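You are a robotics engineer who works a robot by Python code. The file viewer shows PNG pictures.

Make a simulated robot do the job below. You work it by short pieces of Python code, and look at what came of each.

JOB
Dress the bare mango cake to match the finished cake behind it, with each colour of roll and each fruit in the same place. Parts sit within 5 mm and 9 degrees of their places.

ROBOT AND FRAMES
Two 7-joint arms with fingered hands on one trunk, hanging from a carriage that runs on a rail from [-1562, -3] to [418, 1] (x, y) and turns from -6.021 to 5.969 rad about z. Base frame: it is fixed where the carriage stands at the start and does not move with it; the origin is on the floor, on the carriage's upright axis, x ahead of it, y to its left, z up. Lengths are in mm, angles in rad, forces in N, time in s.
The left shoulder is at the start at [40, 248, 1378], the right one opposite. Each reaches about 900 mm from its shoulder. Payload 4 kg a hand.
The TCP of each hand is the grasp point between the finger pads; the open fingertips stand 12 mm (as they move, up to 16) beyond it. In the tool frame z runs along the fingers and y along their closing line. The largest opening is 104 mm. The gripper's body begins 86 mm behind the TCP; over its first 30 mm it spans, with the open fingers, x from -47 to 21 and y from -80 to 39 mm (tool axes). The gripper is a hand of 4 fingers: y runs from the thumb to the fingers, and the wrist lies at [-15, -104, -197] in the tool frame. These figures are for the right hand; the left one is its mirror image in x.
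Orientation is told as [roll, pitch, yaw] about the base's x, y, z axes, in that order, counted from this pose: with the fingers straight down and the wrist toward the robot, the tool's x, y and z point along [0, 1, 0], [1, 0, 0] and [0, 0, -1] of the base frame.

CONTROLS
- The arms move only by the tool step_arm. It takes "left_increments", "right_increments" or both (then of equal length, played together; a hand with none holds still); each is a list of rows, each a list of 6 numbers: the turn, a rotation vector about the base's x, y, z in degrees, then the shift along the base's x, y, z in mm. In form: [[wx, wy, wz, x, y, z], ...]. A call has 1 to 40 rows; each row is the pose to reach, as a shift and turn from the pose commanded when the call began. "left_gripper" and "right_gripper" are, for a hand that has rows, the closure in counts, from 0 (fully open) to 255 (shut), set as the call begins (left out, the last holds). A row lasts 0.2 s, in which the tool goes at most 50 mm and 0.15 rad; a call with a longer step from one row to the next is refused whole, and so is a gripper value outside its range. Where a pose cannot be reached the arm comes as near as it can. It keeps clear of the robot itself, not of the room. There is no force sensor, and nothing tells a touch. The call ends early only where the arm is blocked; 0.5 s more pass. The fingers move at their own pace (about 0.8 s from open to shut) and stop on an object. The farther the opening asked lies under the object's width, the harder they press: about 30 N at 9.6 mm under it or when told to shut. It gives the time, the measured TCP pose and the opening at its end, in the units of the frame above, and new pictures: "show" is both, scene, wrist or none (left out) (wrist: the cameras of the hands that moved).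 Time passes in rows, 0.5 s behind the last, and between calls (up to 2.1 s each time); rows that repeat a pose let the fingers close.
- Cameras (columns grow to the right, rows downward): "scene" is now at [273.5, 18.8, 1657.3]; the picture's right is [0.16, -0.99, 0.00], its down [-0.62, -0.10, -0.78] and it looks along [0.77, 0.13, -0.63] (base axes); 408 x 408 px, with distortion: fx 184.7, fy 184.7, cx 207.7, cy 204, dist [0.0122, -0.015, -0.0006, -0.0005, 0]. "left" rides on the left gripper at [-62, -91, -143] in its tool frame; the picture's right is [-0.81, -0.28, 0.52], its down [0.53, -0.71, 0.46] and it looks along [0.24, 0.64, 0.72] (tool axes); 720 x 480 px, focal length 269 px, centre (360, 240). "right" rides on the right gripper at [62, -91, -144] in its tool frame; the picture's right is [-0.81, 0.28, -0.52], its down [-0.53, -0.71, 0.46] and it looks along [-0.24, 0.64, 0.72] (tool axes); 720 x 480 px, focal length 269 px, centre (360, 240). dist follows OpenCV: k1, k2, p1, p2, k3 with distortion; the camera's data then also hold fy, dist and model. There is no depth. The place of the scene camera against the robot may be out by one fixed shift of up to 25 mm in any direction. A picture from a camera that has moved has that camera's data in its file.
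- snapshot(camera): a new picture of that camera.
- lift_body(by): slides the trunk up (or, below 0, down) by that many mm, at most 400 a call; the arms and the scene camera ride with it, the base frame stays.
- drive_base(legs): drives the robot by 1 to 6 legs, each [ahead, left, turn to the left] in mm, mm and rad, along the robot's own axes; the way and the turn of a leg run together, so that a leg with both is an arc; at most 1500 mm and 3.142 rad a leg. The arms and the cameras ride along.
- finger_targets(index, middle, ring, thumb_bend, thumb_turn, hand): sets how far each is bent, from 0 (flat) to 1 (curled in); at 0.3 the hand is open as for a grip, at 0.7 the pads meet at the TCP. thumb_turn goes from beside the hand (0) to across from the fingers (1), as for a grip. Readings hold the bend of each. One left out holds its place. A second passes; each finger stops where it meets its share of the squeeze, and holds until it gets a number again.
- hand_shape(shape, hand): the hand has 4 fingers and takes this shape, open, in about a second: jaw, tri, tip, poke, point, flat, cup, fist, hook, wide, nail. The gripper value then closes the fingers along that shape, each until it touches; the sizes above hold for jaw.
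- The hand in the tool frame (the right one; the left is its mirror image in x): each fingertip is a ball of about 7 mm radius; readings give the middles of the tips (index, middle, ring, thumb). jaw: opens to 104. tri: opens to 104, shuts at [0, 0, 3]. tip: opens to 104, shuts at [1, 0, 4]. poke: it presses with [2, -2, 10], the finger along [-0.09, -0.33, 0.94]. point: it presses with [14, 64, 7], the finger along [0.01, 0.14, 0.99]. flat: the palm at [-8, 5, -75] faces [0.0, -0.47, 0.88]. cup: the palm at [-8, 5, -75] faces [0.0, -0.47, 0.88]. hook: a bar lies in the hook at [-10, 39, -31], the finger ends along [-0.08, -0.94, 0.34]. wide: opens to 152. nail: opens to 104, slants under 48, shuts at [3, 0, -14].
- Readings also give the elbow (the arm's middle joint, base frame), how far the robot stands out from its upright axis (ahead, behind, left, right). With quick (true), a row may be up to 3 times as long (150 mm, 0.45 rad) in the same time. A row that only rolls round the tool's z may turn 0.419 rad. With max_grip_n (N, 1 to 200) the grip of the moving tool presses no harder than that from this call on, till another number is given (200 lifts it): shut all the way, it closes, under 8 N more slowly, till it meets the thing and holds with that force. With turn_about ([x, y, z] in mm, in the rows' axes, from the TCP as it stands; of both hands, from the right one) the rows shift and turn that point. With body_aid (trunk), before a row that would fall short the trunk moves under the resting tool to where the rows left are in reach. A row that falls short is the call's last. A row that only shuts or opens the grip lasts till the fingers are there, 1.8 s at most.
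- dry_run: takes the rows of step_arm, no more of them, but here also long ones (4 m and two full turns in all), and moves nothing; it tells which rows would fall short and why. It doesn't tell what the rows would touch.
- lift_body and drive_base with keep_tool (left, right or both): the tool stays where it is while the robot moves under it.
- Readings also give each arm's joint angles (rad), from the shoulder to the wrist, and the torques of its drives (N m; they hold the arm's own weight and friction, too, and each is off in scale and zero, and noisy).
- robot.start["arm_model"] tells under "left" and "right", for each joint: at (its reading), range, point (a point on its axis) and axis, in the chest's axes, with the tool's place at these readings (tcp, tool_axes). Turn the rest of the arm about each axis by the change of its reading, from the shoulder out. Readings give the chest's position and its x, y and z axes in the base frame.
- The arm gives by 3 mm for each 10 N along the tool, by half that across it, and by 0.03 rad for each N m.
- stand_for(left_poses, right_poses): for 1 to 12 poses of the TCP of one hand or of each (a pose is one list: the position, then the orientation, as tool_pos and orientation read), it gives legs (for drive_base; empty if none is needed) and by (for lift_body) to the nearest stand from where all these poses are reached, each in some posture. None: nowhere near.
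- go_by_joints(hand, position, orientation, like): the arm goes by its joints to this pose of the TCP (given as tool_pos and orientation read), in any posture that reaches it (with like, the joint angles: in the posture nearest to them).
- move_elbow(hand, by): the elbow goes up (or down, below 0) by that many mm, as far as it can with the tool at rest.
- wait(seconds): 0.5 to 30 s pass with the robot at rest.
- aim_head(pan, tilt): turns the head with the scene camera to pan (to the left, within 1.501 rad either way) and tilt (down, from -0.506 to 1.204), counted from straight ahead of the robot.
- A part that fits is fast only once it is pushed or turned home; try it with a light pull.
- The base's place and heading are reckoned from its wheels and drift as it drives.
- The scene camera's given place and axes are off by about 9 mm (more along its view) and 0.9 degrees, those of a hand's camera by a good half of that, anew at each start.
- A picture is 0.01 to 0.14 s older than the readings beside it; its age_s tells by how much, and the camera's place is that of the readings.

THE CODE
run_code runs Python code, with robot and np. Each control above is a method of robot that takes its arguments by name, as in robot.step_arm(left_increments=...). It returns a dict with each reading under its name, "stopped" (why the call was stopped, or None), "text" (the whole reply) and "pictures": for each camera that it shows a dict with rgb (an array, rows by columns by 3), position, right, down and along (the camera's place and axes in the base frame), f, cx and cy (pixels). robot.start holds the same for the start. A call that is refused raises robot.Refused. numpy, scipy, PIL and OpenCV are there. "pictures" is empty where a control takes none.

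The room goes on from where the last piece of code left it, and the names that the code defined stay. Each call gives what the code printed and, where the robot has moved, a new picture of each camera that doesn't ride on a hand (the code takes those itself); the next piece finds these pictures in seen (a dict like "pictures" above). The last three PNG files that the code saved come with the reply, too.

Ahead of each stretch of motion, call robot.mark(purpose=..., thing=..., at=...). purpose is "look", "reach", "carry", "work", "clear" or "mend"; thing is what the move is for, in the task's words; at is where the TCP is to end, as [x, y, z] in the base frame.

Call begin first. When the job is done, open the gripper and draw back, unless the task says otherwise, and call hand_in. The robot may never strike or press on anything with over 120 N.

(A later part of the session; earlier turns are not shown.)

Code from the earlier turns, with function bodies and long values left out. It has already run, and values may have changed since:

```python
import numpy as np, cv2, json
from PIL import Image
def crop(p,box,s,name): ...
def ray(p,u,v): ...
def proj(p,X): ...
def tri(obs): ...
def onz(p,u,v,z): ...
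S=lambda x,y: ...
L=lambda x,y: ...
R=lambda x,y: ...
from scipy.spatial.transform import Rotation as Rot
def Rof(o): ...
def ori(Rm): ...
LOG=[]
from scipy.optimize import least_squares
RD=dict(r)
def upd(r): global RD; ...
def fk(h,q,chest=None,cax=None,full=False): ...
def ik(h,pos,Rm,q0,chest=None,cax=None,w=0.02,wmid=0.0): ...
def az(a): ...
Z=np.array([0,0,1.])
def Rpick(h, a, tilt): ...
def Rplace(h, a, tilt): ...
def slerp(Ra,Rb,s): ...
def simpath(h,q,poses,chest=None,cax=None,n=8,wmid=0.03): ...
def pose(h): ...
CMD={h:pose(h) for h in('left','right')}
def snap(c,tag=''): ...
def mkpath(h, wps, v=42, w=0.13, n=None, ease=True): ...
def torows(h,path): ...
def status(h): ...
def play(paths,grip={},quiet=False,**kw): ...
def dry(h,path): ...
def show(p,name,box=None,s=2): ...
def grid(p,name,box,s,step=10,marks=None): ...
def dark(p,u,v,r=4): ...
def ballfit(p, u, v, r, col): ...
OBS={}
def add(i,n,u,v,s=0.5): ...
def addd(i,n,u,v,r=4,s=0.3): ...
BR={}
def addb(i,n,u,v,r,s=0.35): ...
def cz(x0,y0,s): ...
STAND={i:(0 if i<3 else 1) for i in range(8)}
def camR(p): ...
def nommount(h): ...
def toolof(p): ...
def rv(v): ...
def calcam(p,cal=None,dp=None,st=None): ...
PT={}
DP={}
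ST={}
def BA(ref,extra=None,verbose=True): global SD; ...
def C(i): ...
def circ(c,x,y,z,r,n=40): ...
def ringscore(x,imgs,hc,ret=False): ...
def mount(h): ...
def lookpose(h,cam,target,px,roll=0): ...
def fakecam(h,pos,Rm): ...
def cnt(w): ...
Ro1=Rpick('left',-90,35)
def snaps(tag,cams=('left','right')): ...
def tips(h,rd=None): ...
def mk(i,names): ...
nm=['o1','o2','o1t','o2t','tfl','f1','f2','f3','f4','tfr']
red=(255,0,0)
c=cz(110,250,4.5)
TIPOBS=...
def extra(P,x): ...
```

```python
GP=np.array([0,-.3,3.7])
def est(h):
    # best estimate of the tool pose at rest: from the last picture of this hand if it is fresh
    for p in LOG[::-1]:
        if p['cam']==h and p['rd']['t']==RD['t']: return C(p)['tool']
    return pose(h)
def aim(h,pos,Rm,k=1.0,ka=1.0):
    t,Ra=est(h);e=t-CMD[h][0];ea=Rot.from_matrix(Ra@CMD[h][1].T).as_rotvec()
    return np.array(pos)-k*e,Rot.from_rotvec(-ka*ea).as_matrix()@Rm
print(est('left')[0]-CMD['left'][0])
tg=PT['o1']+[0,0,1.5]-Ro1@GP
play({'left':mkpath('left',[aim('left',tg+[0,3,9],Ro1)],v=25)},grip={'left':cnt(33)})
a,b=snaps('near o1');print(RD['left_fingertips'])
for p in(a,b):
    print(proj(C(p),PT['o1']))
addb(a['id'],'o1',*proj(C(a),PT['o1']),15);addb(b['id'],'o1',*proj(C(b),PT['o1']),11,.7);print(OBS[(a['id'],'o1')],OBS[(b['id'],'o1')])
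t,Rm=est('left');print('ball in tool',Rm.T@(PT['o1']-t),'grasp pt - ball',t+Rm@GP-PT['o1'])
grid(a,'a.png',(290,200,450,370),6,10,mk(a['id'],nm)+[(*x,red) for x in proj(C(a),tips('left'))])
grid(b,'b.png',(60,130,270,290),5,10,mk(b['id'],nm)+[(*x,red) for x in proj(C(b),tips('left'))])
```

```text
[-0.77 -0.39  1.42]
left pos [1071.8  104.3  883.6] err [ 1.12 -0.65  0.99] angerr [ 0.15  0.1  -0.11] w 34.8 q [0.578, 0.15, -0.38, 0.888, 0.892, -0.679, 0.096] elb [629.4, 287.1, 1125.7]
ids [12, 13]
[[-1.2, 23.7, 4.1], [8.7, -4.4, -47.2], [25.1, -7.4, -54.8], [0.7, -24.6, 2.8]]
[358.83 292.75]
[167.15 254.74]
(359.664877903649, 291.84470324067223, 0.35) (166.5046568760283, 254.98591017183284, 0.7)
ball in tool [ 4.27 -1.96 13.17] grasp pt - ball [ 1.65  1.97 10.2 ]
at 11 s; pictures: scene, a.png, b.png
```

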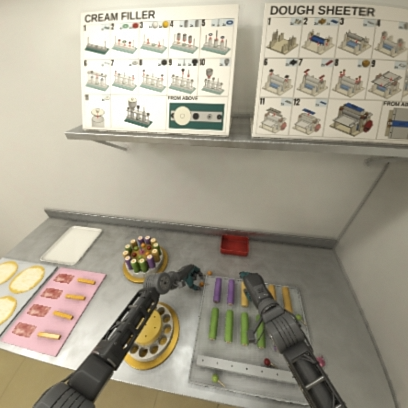

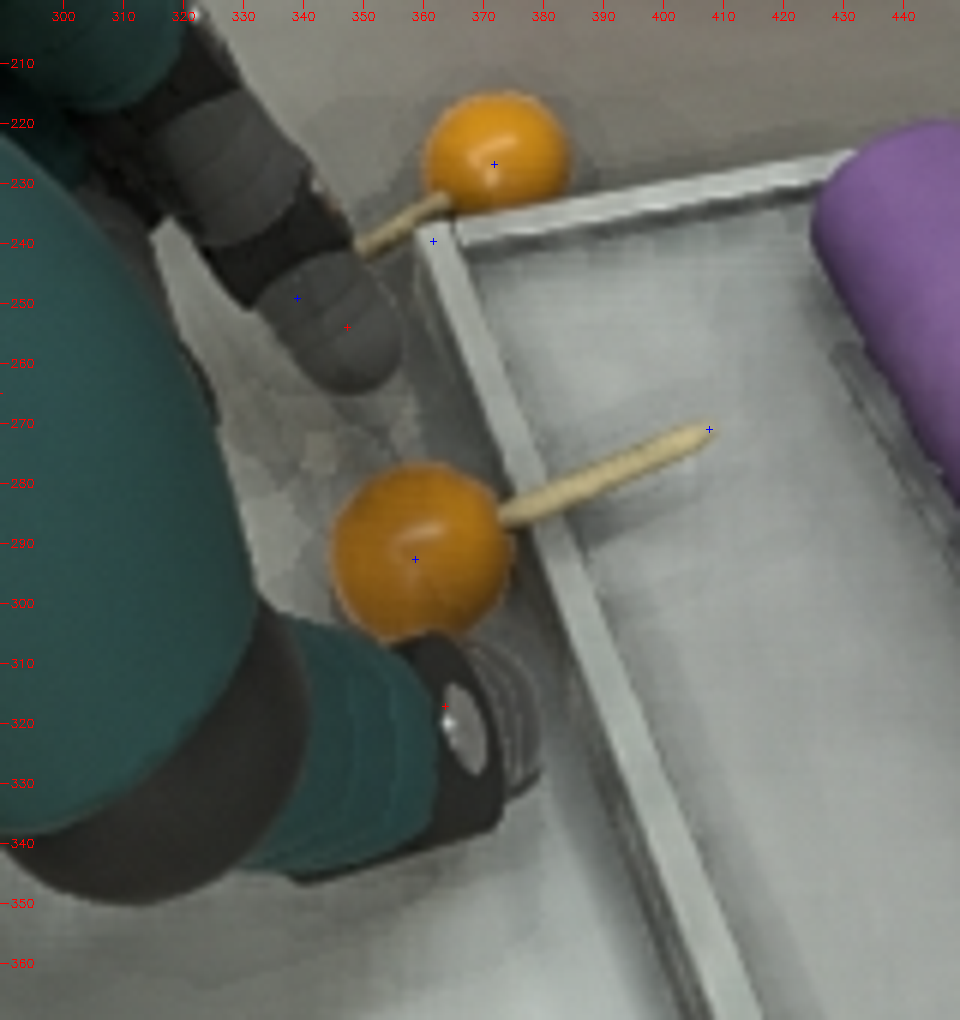

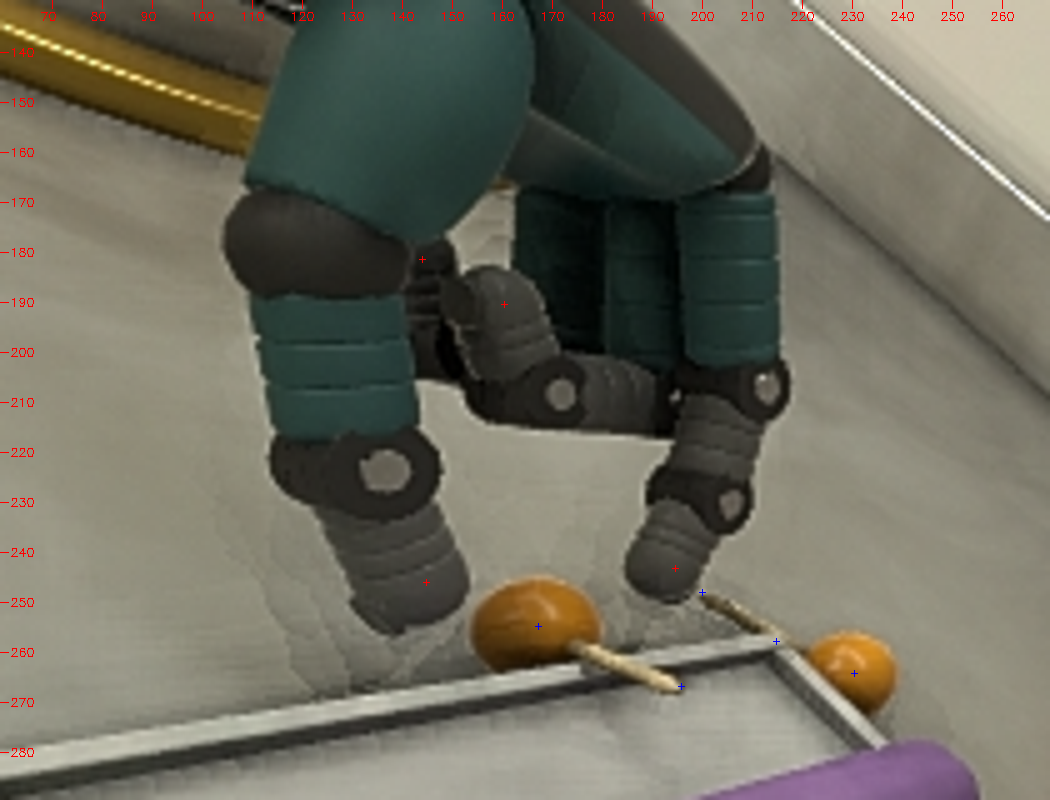

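```python
play({'left':mkpath('left',[aim('left',tg+[0,0,-.2],Ro1)],v=25)},quiet=True)
play({'left':[CMD['left']]},grip={'left':255},max_grip_n=6)
print(RD['t'],RD['left_fingertips'],RD['left_bend'])
a,b=snaps('grip o1')
t,Rm=est('left');print('ball in tool',Rm.T@(PT['o1']-t),'grasp pt - ball',t+Rm@GP-PT['o1'])
grid(a,'a.png',(290,200,450,370),6,10,mk(a['id'],nm)+[(*x,red) for x in proj(C(a),tips('left'))])
grid(b,'b.png',(60,130,270,290),5,10,mk(b['id'],nm)+[(*x,red) for x in proj(C(b),tips('left'))])
```

```text
left pos [1069.5  102.3  875.9] err [ 0.47 -0.67  2.18] angerr [-0.03  0.   -0.21] w 18.6 q [0.578, 0.14, -0.38, 0.862, 0.901, -0.66, 0.075] elb [629.7, 281.3, 1119.4]
12.4 [[-1.2, 12.9, 3.2], [9.1, -3.8, -48.4], [25.2, -6.4, -57.8], [-0.1, -16.0, 2.3]] [0.65, 0.94, 0.96, 0.62, 1.0]
ids [14, 15]
ball in tool [1.38 0.68 5.47] grasp pt - ball [-0.98 -0.11  2.24]
at 12 s; pictures: scene, a.png, b.png
```

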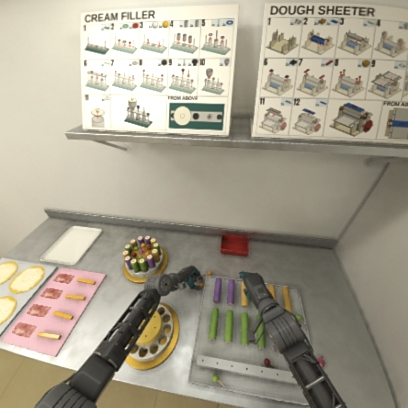

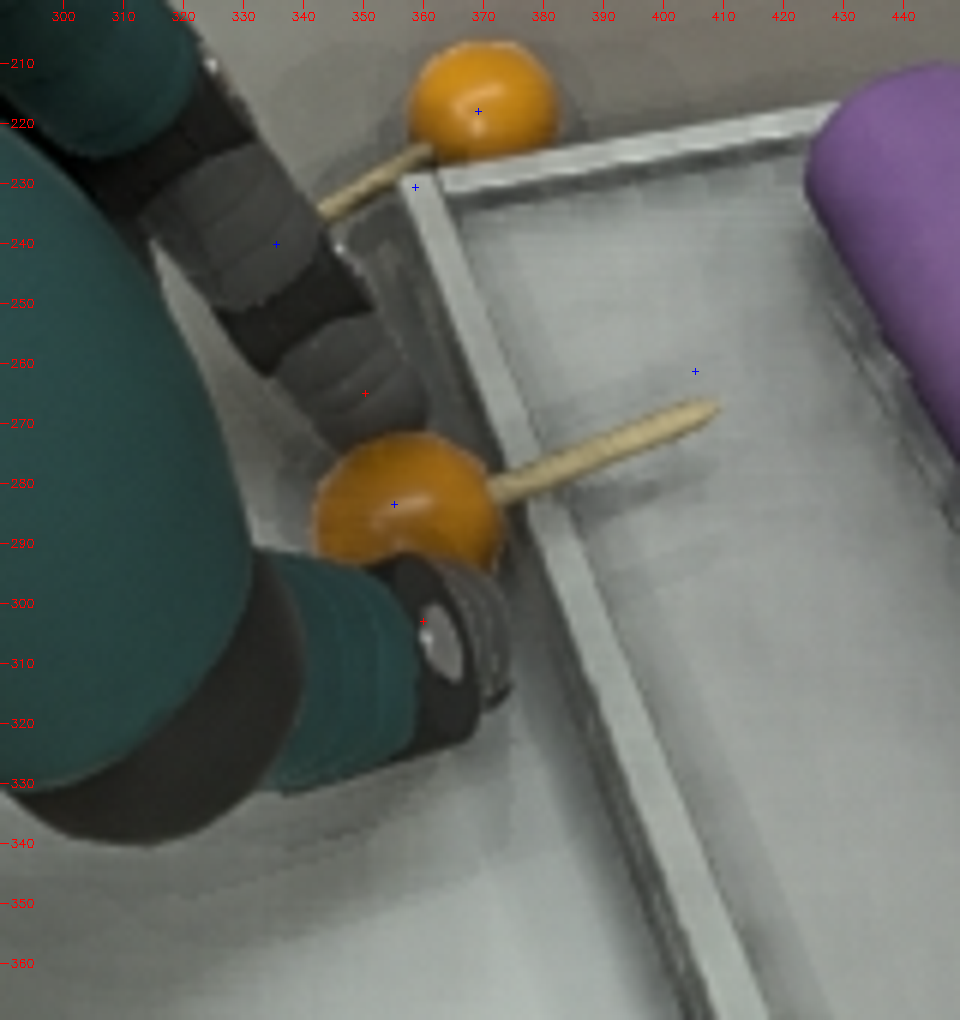

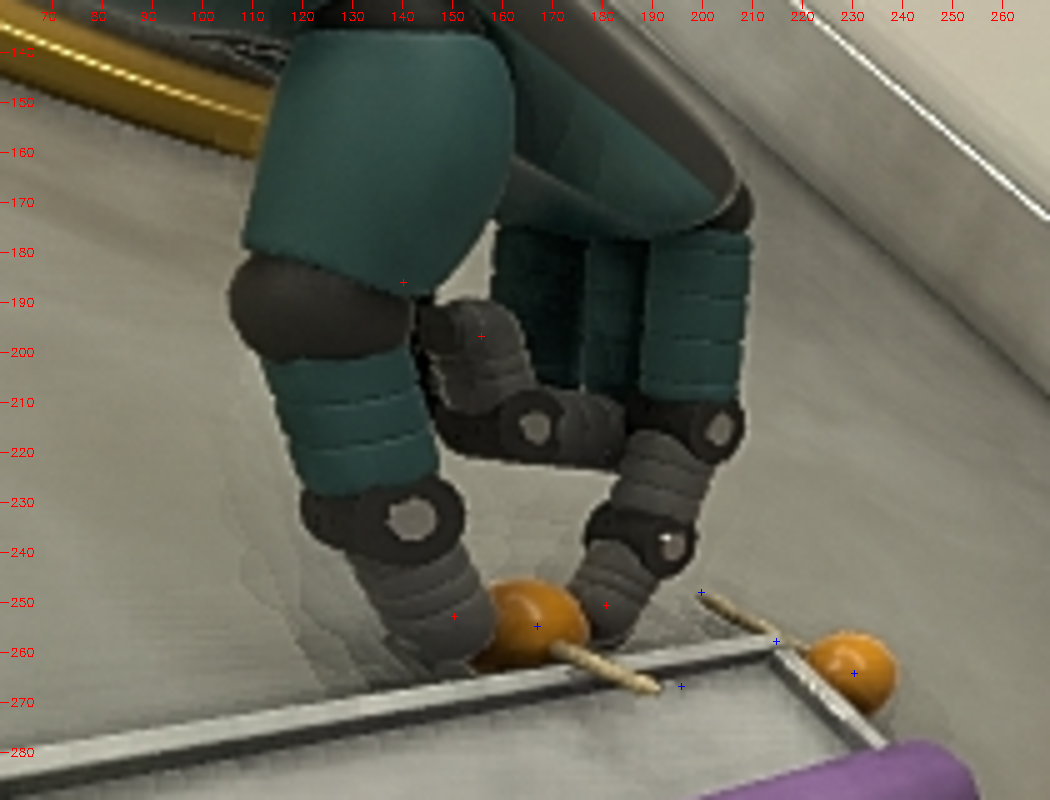

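```python
robot.mark(purpose='carry',thing='orange fruit',at=[898,265,957])
p0=CMD['left'][0]
play({'left':[(p0+[0,1,6],CMD['left'][1]),(p0+[-2,6,22],CMD['left'][1]),(p0+[-8,14,45],CMD['left'][1])]})
print(RD['t'],RD['left_fingertips'],RD['left_bend'])
a,b=snaps('lift o1')
t,Rm=est('left');u,v=proj(C(b),t)
grid(a,'a.png',(320,240,430,330),10,10)
grid(b,'b.png',(int(u)-50,int(v)-40,int(u)+60,int(v)+50),10,10);print(int(u)-50,int(v)-40)
```

```text
left pos [1060.2  116.1  919.5] err [-0.83 -0.87  0.78] angerr [-0.03  0.   -0.21] w 16.2 q [0.522, 0.23, -0.398, 1.101, 0.841, -0.77, 0.241] elb [614.5, 311.0, 1115.8]
13.7 [[-0.1, 13.7, 3.9], [7.9, -1.5, -59.4], [25.0, -3.5, -66.2], [-0.1, -15.7, 3.3]] [0.65, 1.0, 1.0, 0.64, 1.0]
ids [16, 17]
118 162
at 14 s; pictures: scene, a.png, b.png
```

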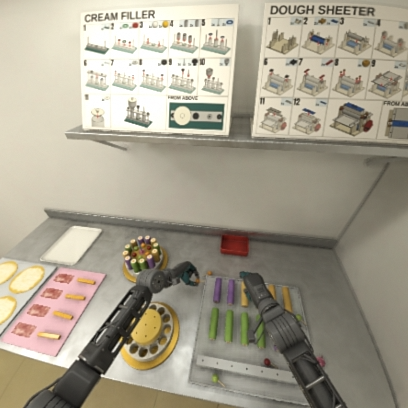

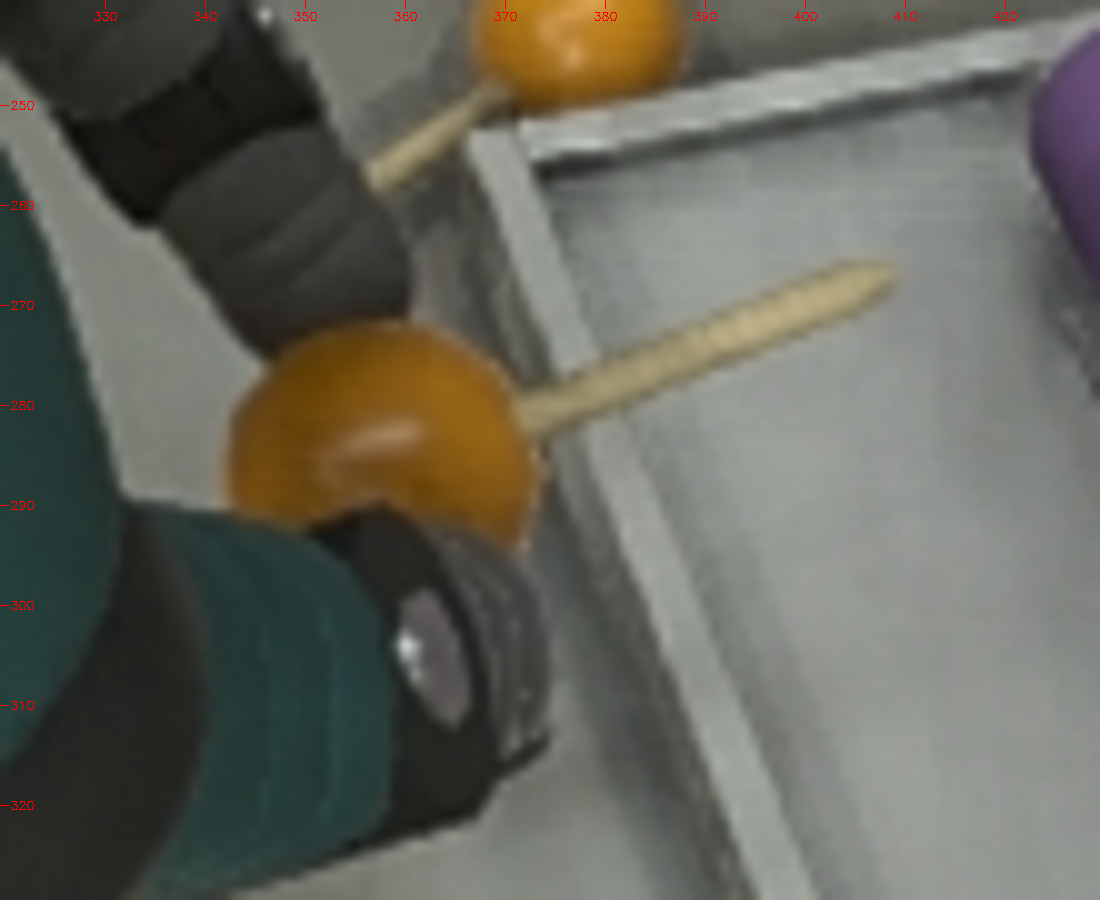

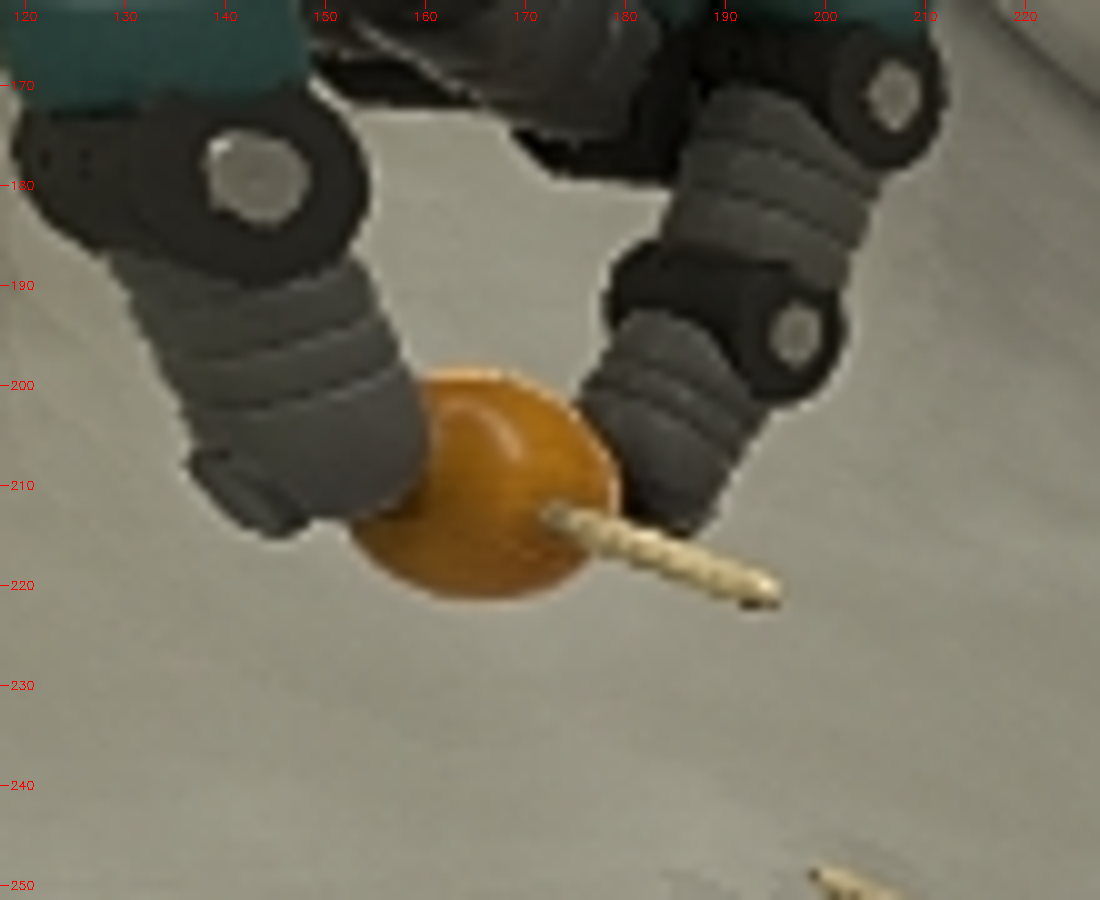

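```python
def Rdown(at,a):
    at=np.array(at,float)/np.linalg.norm(at);e=np.array([0,0,1.])-at[2]*at;e/=np.linalg.norm(e)
    return np.c_[-Z,az(a),np.cross(-Z,az(a))]@np.c_[at,e,np.cross(at,e)].T
ca,cb=cz(320,240,10),cz(118,162,10)
ua=ballfit(a,*ca(383,470),15.5,'o');ub=ballfit(b,*cb(483,485),12.5,'o');print(ua,ub)
B,e1=tri([(C(a),*ua[:2]),(C(b),*ub[:2])]);Tp,e2=tri([(C(a),*ca(899,270)),(C(b),*cb(783,600))])
t,Rm=est('left');Bt=Rm.T@(B-t);Tt=Rm.T@(Tp-t);print(Bt,Tt,e1,e2,np.linalg.norm(Tt-Bt));at=(Tt-Bt)/np.linalg.norm(Tt-Bt);print(at,np.degrees(np.arccos(at[2])))
HC=PT['hc'].copy()
Rp=Rdown(at,0);tp=PT['h0']+[0,0,14]-Rp@Tt;print(tp,Rp[:,2],fakecam('left',tp,Rp)['position'])
pl=mkpath('left',[([1000,170,1010],slerp(CMD['left'][1],Rp,.3)),([930,240,1020],slerp(CMD['left'][1],Rp,.8)),(tp,Rp)]);print(dry('left',pl))
OBSR=lookpose('right',HC+az(238)*235+[0,0,120],HC+[0,0,10],(160,260),-25);print(OBSR[0])
pr=mkpath('right',[OBSR],n=len(pl));print(dry('right',pr))
print([round(np.linalg.norm(x[0]-y[0])) for x,y in zip(pl,pr)])
```

```text
(np.float64(357.47154271151544), np.float64(287.30091899278625), np.float64(0.054719343096088544)) (np.float64(165.52281112919852), np.float64(210.36978963087503), np.float64(0.03282087781058282))
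[ 1.49 -1.46  7.35] [-33.96  -2.85  15.24] [0.1, 0.1] [0.1, 0.1] 36.347888393597586
[-0.98 -0.04  0.22] 77.46442163695352
[890.44 263.72 993.78] [ 0.98  0.   -0.22] [745.45 351.75 960.76]
every row is in reach
left fingertips at the last pose, as now bent (base frame): [[895.0, 249.0, 995.0], [835.0, 266.0, 1015.0], [832.0, 268.0, 1033.0], [894.0, 278.0, 994.0]]
[ 904.03  111.81 1021.84]
every row is in reach
right fingertips at the last pose, as now bent (base frame): [[919.0, 126.0, 1037.0], [882.0, 82.0, 1053.0], [887.0, 64.0, 1056.0], [891.0, 103.0, 1002.0]]
[195, 192, 188, 186, 185, 185, 183, 181, 179, 177, 175, 172, 170, 168, 166, 163, 160, 157, 156, 155]
at 14 s; pictures: scene
```

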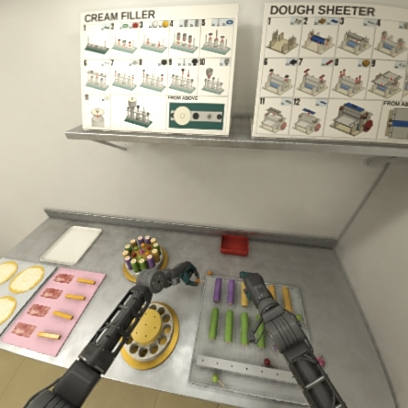

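```python
cp=np.array([fakecam('left',*x)['position'] for x in pl]);print([(int(np.linalg.norm(c_[:2]-HC[:2])),int(c_[2])) for c_ in cp])
if all((np.linalg.norm(c_[:2]-HC[:2])>110) or c_[2]>990 for c_ in cp):
    play({'left':pl,'right':pr})
    a,b=snaps('over h0');print(RD['left_fingertips'])
    hn=['hc','h0','h60','h120','h180','h240','h300']
    t,Rm=est('left')
    show(b,'c.png')
    for p,nn in((a,'a.png'),(b,'b.png')):
        u,v=proj(C(p),PT['hc']*.5+PT['h0']*.5+[0,0,10]).astype(int);print(u-70,v-70)
        grid(p,nn,(u-70,v-70,u+70,v+70),7,10,mk(p['id'],hn)+[(*proj(C(p),t+Rm@x),red) for x in(Bt,Tt)])
```

```text
[(141, 1068), (128, 1076), (113, 1085), (99, 1093), (87, 1100), (77, 1106), (72, 1101), (69, 1090), (68, 1079), (70, 1068), (74, 1057), (79, 1046), (86, 1036), (94, 1026), (103, 1017), (114, 1005), (127, 990), (140, 976), (151, 966), (157, 960)]
left pos [891.3 263.2 994.9] err [ 0.86 -0.52  1.12] angerr [-0.09 -0.18 -0.03] w 16.8 q [-0.279, 0.937, -0.342, 1.901, -0.058, 0.229, -0.654] elb [400.5, 502.9, 1175.0]
right pos [ 903.4  112.8 1023.3] err [-0.63  0.99  1.46] angerr [-0.26  0.03 -0.06] w 35.9 q [0.122, 0.148, -0.733, 1.752, 0.023, -0.319, 0.201] elb [493.5, -274.5, 1057.0]
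ids [18, 19]
[[-0.6, 14.3, 3.2], [7.9, -1.5, -59.4], [25.0, -3.5, -66.2], [-0.1, -15.7, 3.3]]
338 172
107 187
at 18 s; pictures: scene, c.png, a.png, b.png
```

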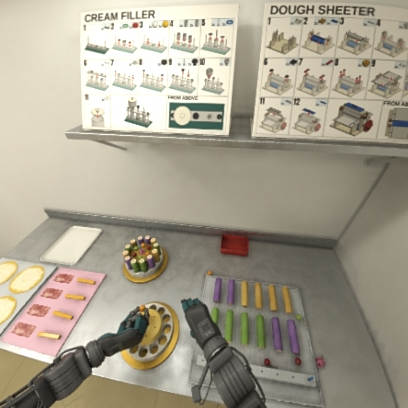

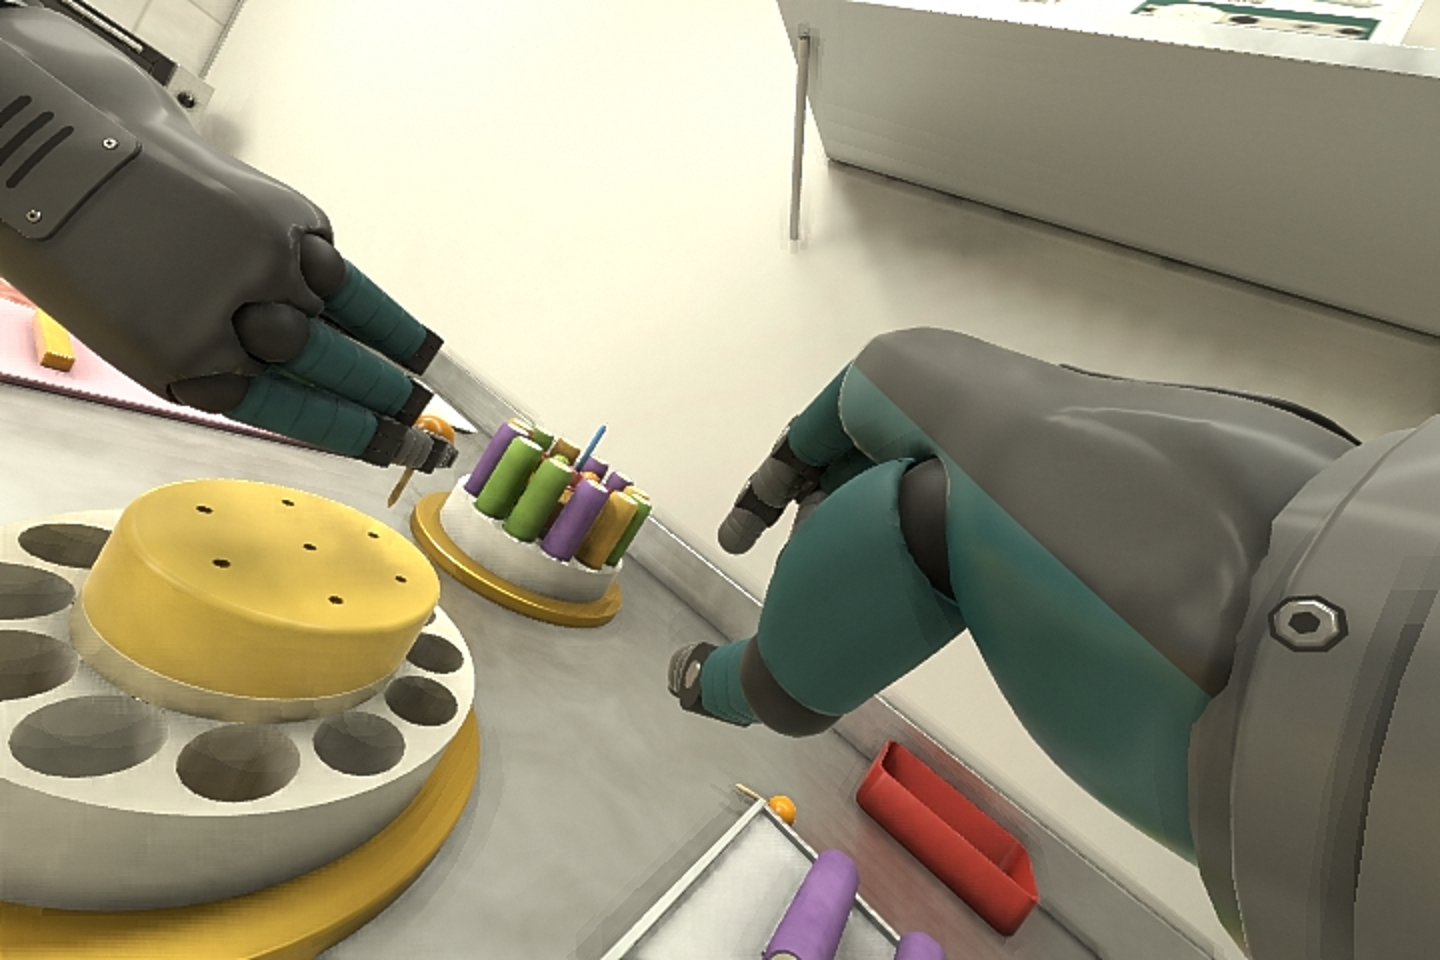

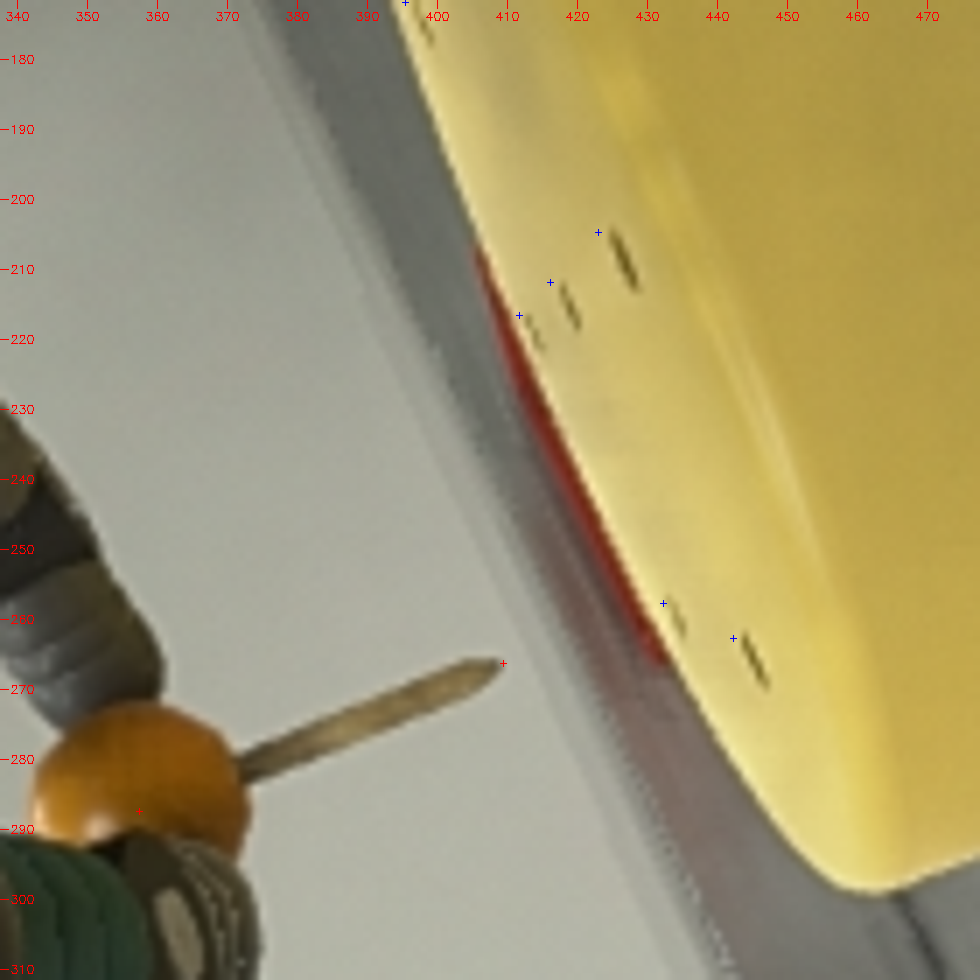

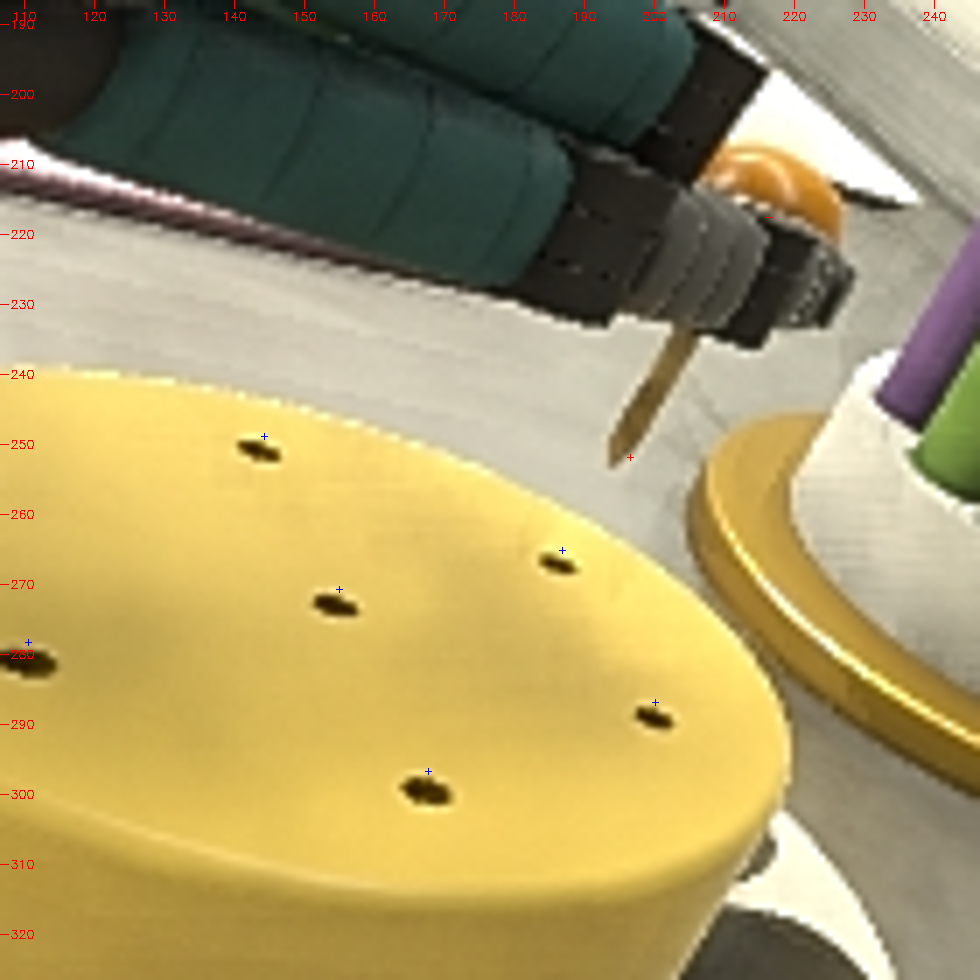

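```python
ca,cb=cz(338,172,7),cz(107,187,7)
for n,xy in dict(h120=(626,261),hc=(571,306),h300=(535,332),h0=(678,616),h60=(755,661)).items(): add(18,n,*ca(*xy),.5)
for n in hn:
    u,v=proj(C(19),PT[n]);addd(19,n,u-.5,v+2,6)
addb(19,'o2',391,405,7,.6);add(19,'o2t',368,393,.8)
add(16,'x1',*ua[:2],.4);add(17,'x1',*ub[:2],.4);add(16,'x2',*cz(320,240,10)(899,270));add(17,'x2',*cz(118,162,10)(783,600))
add(18,'x3',*ca(502,664));add(19,'x3',*cb(612,467))
for i in (12,14,16): addb(i,'o2',*proj(C(i),PT['o2']),11.5,.5)
addb(17,'o2',*proj(C(17),PT['o2']),8.5,.6);add(17,'o2t',*OBS[(11,'o2t')][:2])
BA(1,extra)
for n in ['hc','h0','x3','o2','o2t','x1','x2']: print(n,PT[n],SD[n])
print('tip-hole',PT['x3']-PT['h0'])
t,Rm=C(16)['tool'];Bt=Rm.T@(PT['x1']-t);Tt=Rm.T@(PT['x2']-t);t,Rm=C(18)['tool'];print(Bt,Tt,Rm.T@(PT['x3']-t),Rm@(Tt-Bt))
```

```text
cost 98.89665009838885 dof 252
left [ 2.7   1.3   9.12 -0.84  0.24 -0.26] sd [0.5  0.57 0.69 0.09 0.08 0.09]
right [-2.31  4.62  2.5   0.06 -0.39  0.14] sd [0.65 0.64 0.72 0.1  0.1  0.09]
scene [ 12.18 -11.66  -6.75  -0.25   0.41   0.54] sd [4.57 5.1  2.07 0.35 0.29 0.24]
stands {0: array([-0.65, -0.54, -0.  ,  0.01])}
16 left 3 rms 0.20 [ 0.07 -0.18  0.12 -0.    0.   -0.  ] []
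17 right 4 rms 0.44 [ 0.03 -0.17 -0.15 -0.01 -0.   -0.  ] []
18 left 6 rms 0.40 [-0.35 -0.2  -0.09 -0.    0.01  0.01] []
19 right 10 rms 0.62 [ 0.14  0.36  0.51  0.03  0.01 -0.02] []
hc [868.03 251.84 942.56] [0.53 0.51 0.49]
h0 [899.16 265.16 942.56] [0.55 0.51 0.49]
x3 [897.54 263.49 958.58] [0.64 0.57 0.55]
o2 [1127.74   71.71  870.56] [0.73 0.58 0.71]
o2t [1111.02  103.4   870.41] [0.73 0.62 0.75]
x1 [1059.63  113.09  913.09] [0.71 0.62 0.79]
x2 [1058.21   79.59  926.99] [0.72 0.64 0.75]
tip-hole [-1.62 -1.68 16.02]
[ 1.62 -0.25  7.31] [-33.78  -1.64  15.24] [-33.92  -2.25  14.11] [  0.13  -0.06 -36.3 ]
at 18 s; pictures: none, as the robot has not moved
```

```python
def shift(h,d,n=None,v=25,**kw):
    return play({h:mkpath(h,[(CMD[h][0]+np.array(d,float),CMD[h][1])],v=v,n=n)},**kw)
shift('left',[1.6,1.7,-11.5],n=2)
a,b=snaps('at h0')
def view2(a,b,X,marks=(),r=45,s=7,name='a.png'):
    ims=[];org=[]
    for p in(a,b):
        u,v=proj(C(p),X).astype(int);org.append((u-r,v-r))
        ims.append(grid(p,None,(u-r,v-r,u+r,v+r),s,10,[(*proj(C(p),x),(255,0,0)) for x in marks]))
    Image.fromarray(np.hstack(ims)).save(name);print('origins',org)
    return (lambda X,Y:cz(*org[0],s)(X,Y)),(lambda X,Y:cz(*org[1],s)(X-2*r*s,Y))
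t,Rm=est('left');Tt=Rm.T@Rm@np.array([-33.9,-2.1,14.4]);print(t+Rm@Tt-PT['h0'])
ca,cb=view2(a,b,PT['h0']+[0,0,5],[t+Rm@Tt]+[PT[n] for n in hn])
```

```text
left pos [893.4 266.1 983.3] err [1.36 0.68 1.02] angerr [-0.09 -0.07 -0.04] w 16.8 q [-0.264, 0.92, -0.358, 1.861, -0.065, 0.253, -0.66] elb [402.3, 500.8, 1170.6]
ids [20, 21]
[0.86 1.66 4.26]
origins [(np.int64(362), np.int64(219)), (np.int64(144), np.int64(216))]
at 19 s; pictures: scene, a.png
```

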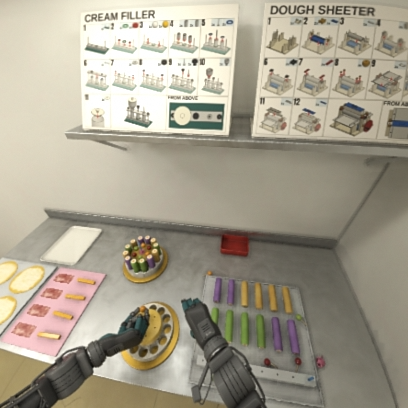

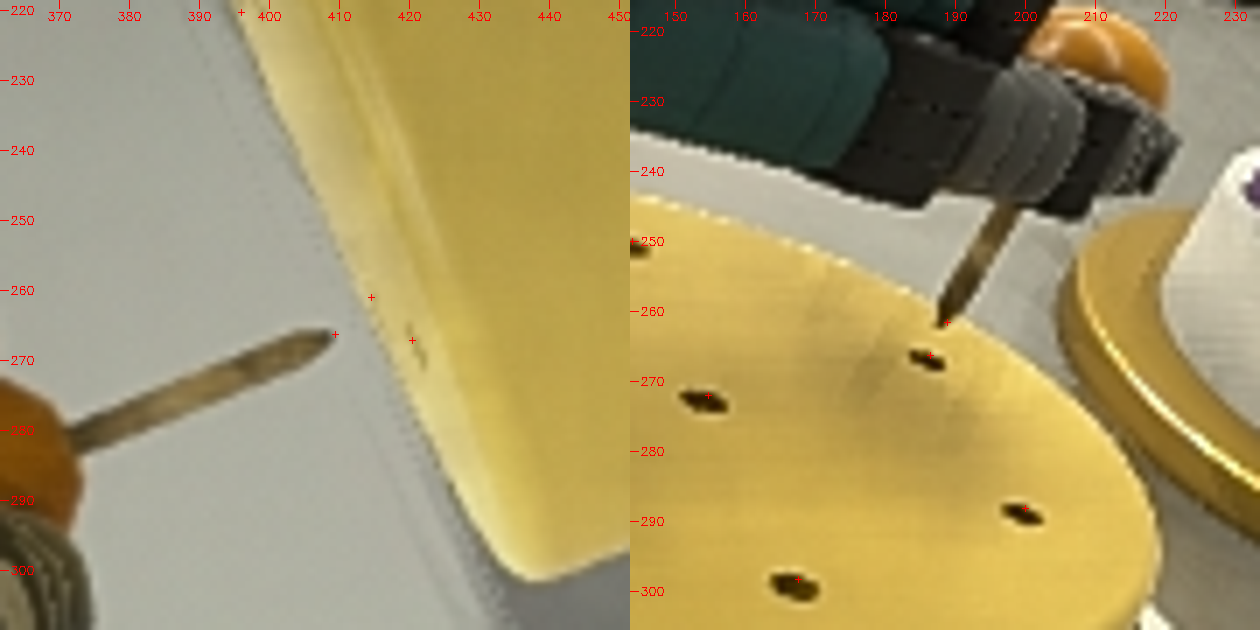

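```python
def refine(i,sp=.7,sa=.08):
    i=i if isinstance(i,(int,np.integer)) else i['id']
    ns=[n for (j,n) in OBS if j==i and n in PT and n[0]!='x'];A=np.array([OBS[(i,n)] for n in ns]);X=np.array([PT[n] for n in ns])
    def f(d):
        q=calcam(LOG[i],None,d,ST.get(STAND[i]));return np.r_[((proj(q,X)-A[:,:2])/A[:,2:]).ravel(),d/[sp,sp,sp,sa,sa,sa]]
    s=least_squares(f,np.zeros(6),loss='soft_l1',f_scale=2);DP[i]=s.x;print('refine',i,len(ns),s.x,'rms',np.sqrt((s.fun[:-6]**2).mean()).round(2))
def holes(p,names,r=5):
    i=p['id']
    for n in names:
        u,v=proj(C(i),PT[n]);u2,v2=dark(p,u,v,r)
        if np.hypot(u2-u,v2-v)<4: add(i,n,u2,v2,.3)
        else: print('skip',n)
add(20,'h60',*ca(416,345),.4);holes(b,hn,6);refine(a);refine(b)
X,e=tri([(C(a),*ca(335,334)),(C(b),*cb(941,326))]);print(X-PT['h0'],e)
```

```text
refine 20 1 [-0.17 -0.34  0.11 -0.    0.    0.  ] rms 0.11
refine 21 7 [ 0.4   0.52  0.41 -0.    0.02 -0.01] rms 4.24
[0.31 1.49 4.33] [0.0, 0.0]
at 19 s; pictures: none, as the robot has not moved
```

```python
robot.mark(purpose='work',thing='orange fruit into its hole',at=[893,264,955])
p0,Rc=CMD['left']
play({'left':[(p0+[-.3,-1.3,-1.5],Rc),(p0+[-.3,-1.3,-5],Rc),(p0+[-.3,-1.3,-9],Rc),(p0+[-.3,-1.3,-14],Rc)]})
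a,b=snaps('in h0');print(RD['left_fingertips'],RD['left_joint torques'])
t,Rm=est('left');print(t+Rm@Tt-PT['h0'])
ca,cb=view2(a,b,PT['h0']+[0,0,12],[t+Rm@Tt,t+Rm@Bt]+[PT[n] for n in hn])
```

```text
left pos [892.9 264.3 970.7] err [1.16 0.18 2.42] angerr [-0.09 -0.18 -0.03] w 16.8 q [-0.25, 0.89, -0.379, 1.822, -0.079, 0.272, -0.672] elb [404.1, 492.9, 1163.7]
ids [22, 23]
[[-0.6, 14.3, 3.2], [7.9, -1.5, -59.4], [25.0, -3.5, -66.2], [-0.1, -15.7, 3.3]] [6.21, 7.59, 5.88, 6.1, 0.2, 0.63, -0.01]
[ 1.12 -0.21 -8.66]
origins [(np.int64(334), np.int64(232)), (np.int64(147), np.int64(210))]
at 20 s; pictures: scene, a.png
```

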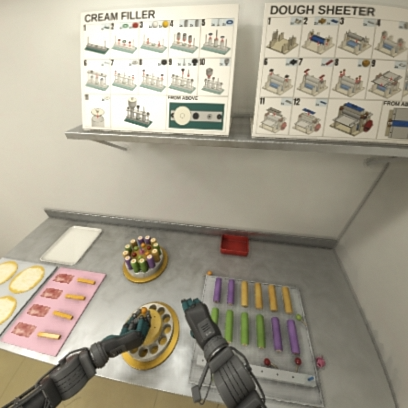

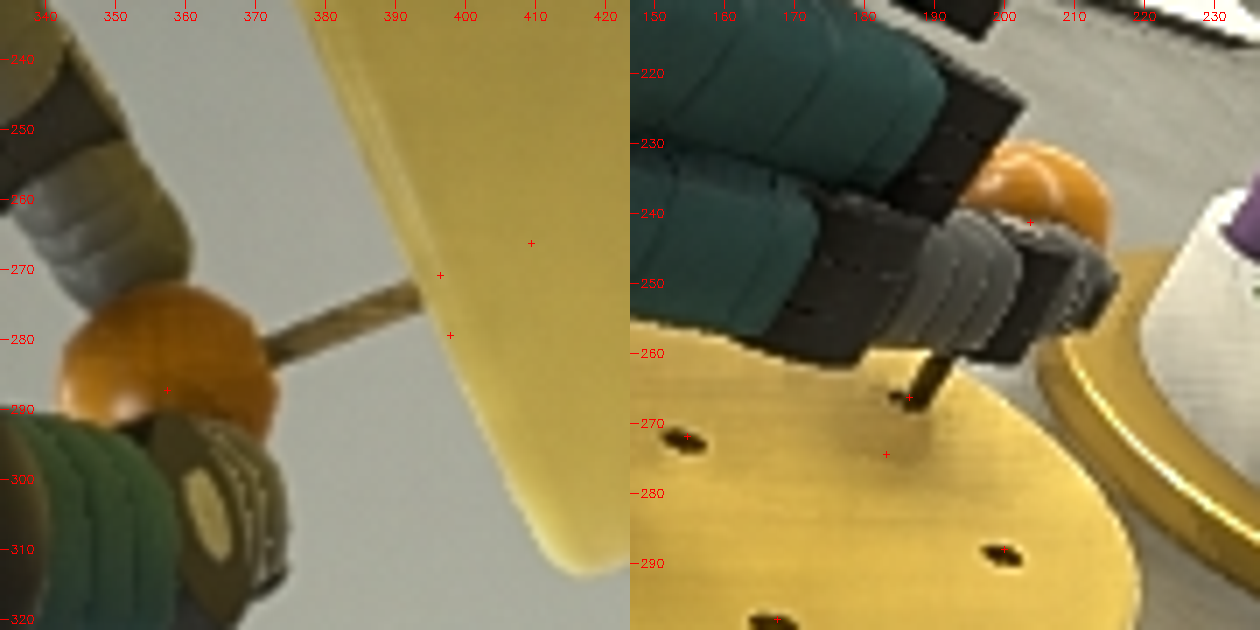

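```python
cl=cz(295,130,8);cs=cz(118,230,18);c6,c7=C(6),C(7)
for k,(a_,b_) in {'orange':((303,368),(452,272)),'red':((438,307),(555,320)),'orange2':((507,378),(525,418)),'green':((432,518),(398,488)),'P_f':((600,318),(568,475))}.items():
    print(k,*tri([(c6,*cl(*a_)),(c7,*cs(*b_))]))
shift('left',[-.5,0,-14],n=3)
a,b=snaps('down h0');print(RD['left_fingertips'],RD['left_joint torques'])
t,Rm=est('left');print(t+Rm@Bt-PT['h0'])
ca,cb=view2(a,b,PT['h0']+[0,0,12],[t+Rm@Tt,t+Rm@Bt]+[PT[n] for n in hn])
```

```text
orange [1172.09  393.87  957.42] [0.5, 0.5]
red [1162.03  361.75  956.71] [0.5, 0.5]
orange2 [1131.89  356.2   956.11] [0.8, 0.8]
green [1108.88  380.07  956.03] [0.6, 0.6]
P_f [1107.26  331.7   973.29] [0.1, 0.1]
left pos [892.3 263.7 955. ] err [ 1.06 -0.42  0.72] angerr [-0.09 -0.07 -0.04] w 16.8 q [-0.241, 0.862, -0.393, 1.778, -0.091, 0.3, -0.684] elb [405.3, 489.0, 1156.5]
ids [24, 25]
[[-1.4, 13.3, 3.1], [7.9, -1.5, -59.4], [25.0, -3.5, -66.2], [-0.1, -15.7, 3.3]] [6.26, 7.78, 5.98, 5.93, 0.16, 0.59, 0.01]
[ 0.96 -1.3  12.82]
origins [(np.int64(313), np.int64(242)), (np.int64(148), np.int64(210))]
at 21 s; pictures: scene, a.png
```

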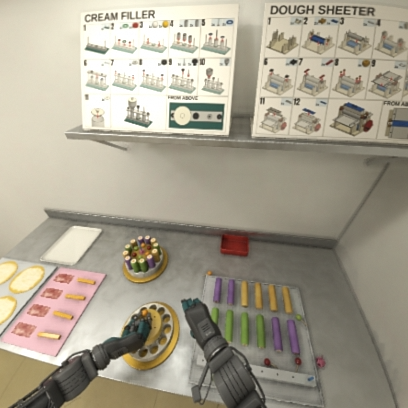

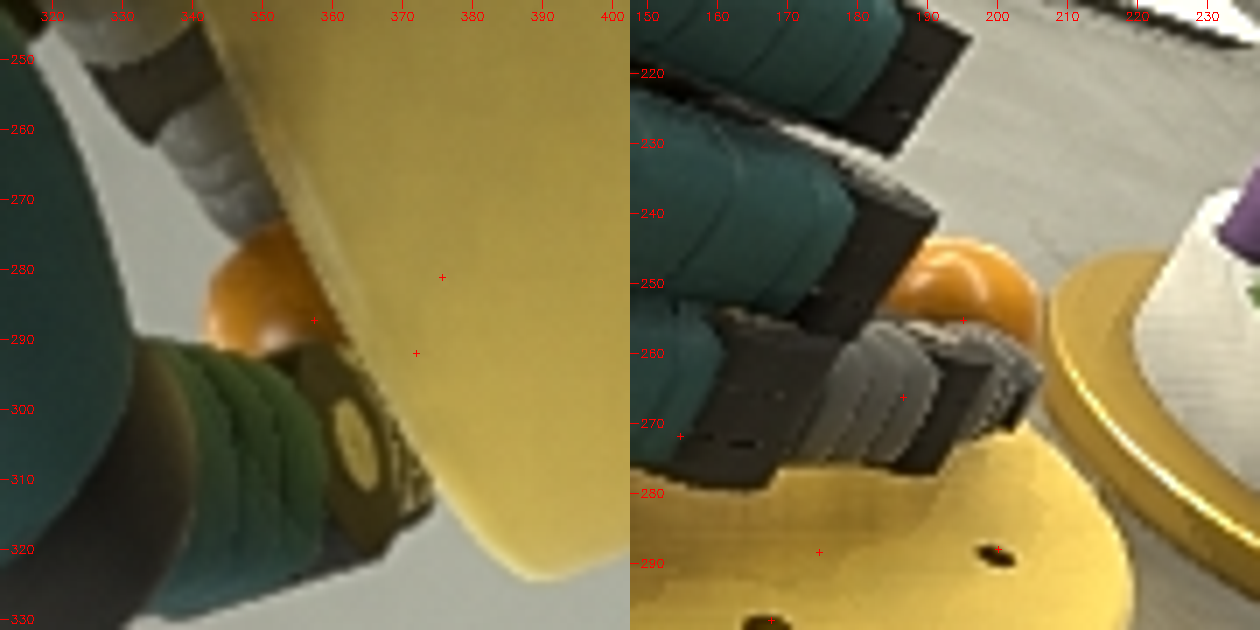

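```python
robot.mark(purpose='clear',thing='orange fruit',at=[872,264,1010])
play({'left':[CMD['left']]},grip={'left':cnt(31)},quiet=True);print(RD['t'],RD['left_width'])
p0,Rc=CMD['left']
play({'left':[(p0+[-2,0,7],Rc),(p0+[-8,0,28],Rc),(p0+[-20,0,55],Rc)]})
a,b=snaps('after h0')
ca,cb=view2(a,b,PT['h0']+[0,0,12],[PT['h0']+[0,0,13]]+[PT[n] for n in hn])
holes(b,[n for n in hn if n!='h0'],6);holes(a,['h60','h120','hc'],4);refine(a);refine(b)
ua=ballfit(a,*proj(C(a),PT['h0']+[0,0,12]),14,'o');ub=ballfit(b,*proj(C(b),PT['h0']+[0,0,12]),11,'o');print(ua,ub)
X,e=tri([(C(a),*ua[:2]),(C(b),*ub[:2])]);print(X-PT['h0'],e)
```

```text
22.8 32.0
left pos [ 871.4  263.4 1009.2] err [ 0.16 -0.72 -0.08] angerr [-0.21 -0.01  0.02] w 32.0 q [-0.393, 0.958, -0.253, 1.99, -0.049, 0.206, -0.661] elb [383.1, 509.2, 1188.8]
ids [26, 27]
origins [(np.int64(395), np.int64(226)), (np.int64(147), np.int64(209))]
refine 26 3 [-0.35 -0.64  0.03 -0.01  0.01 -0.  ] rms 0.2
refine 27 6 [ 0.01  0.55  0.57  0.01 -0.    0.01] rms 0.3
(np.float64(443.4014628228508), np.float64(271.4319864041358), np.float64(0.04962818037644871)) (np.float64(192.03065344161064), np.float64(258.2776125423952), np.float64(0.034430128153318404))
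[ 0.34 -0.49  9.93] [0.1, 0.1]
at 24 s; pictures: scene, a.png
```

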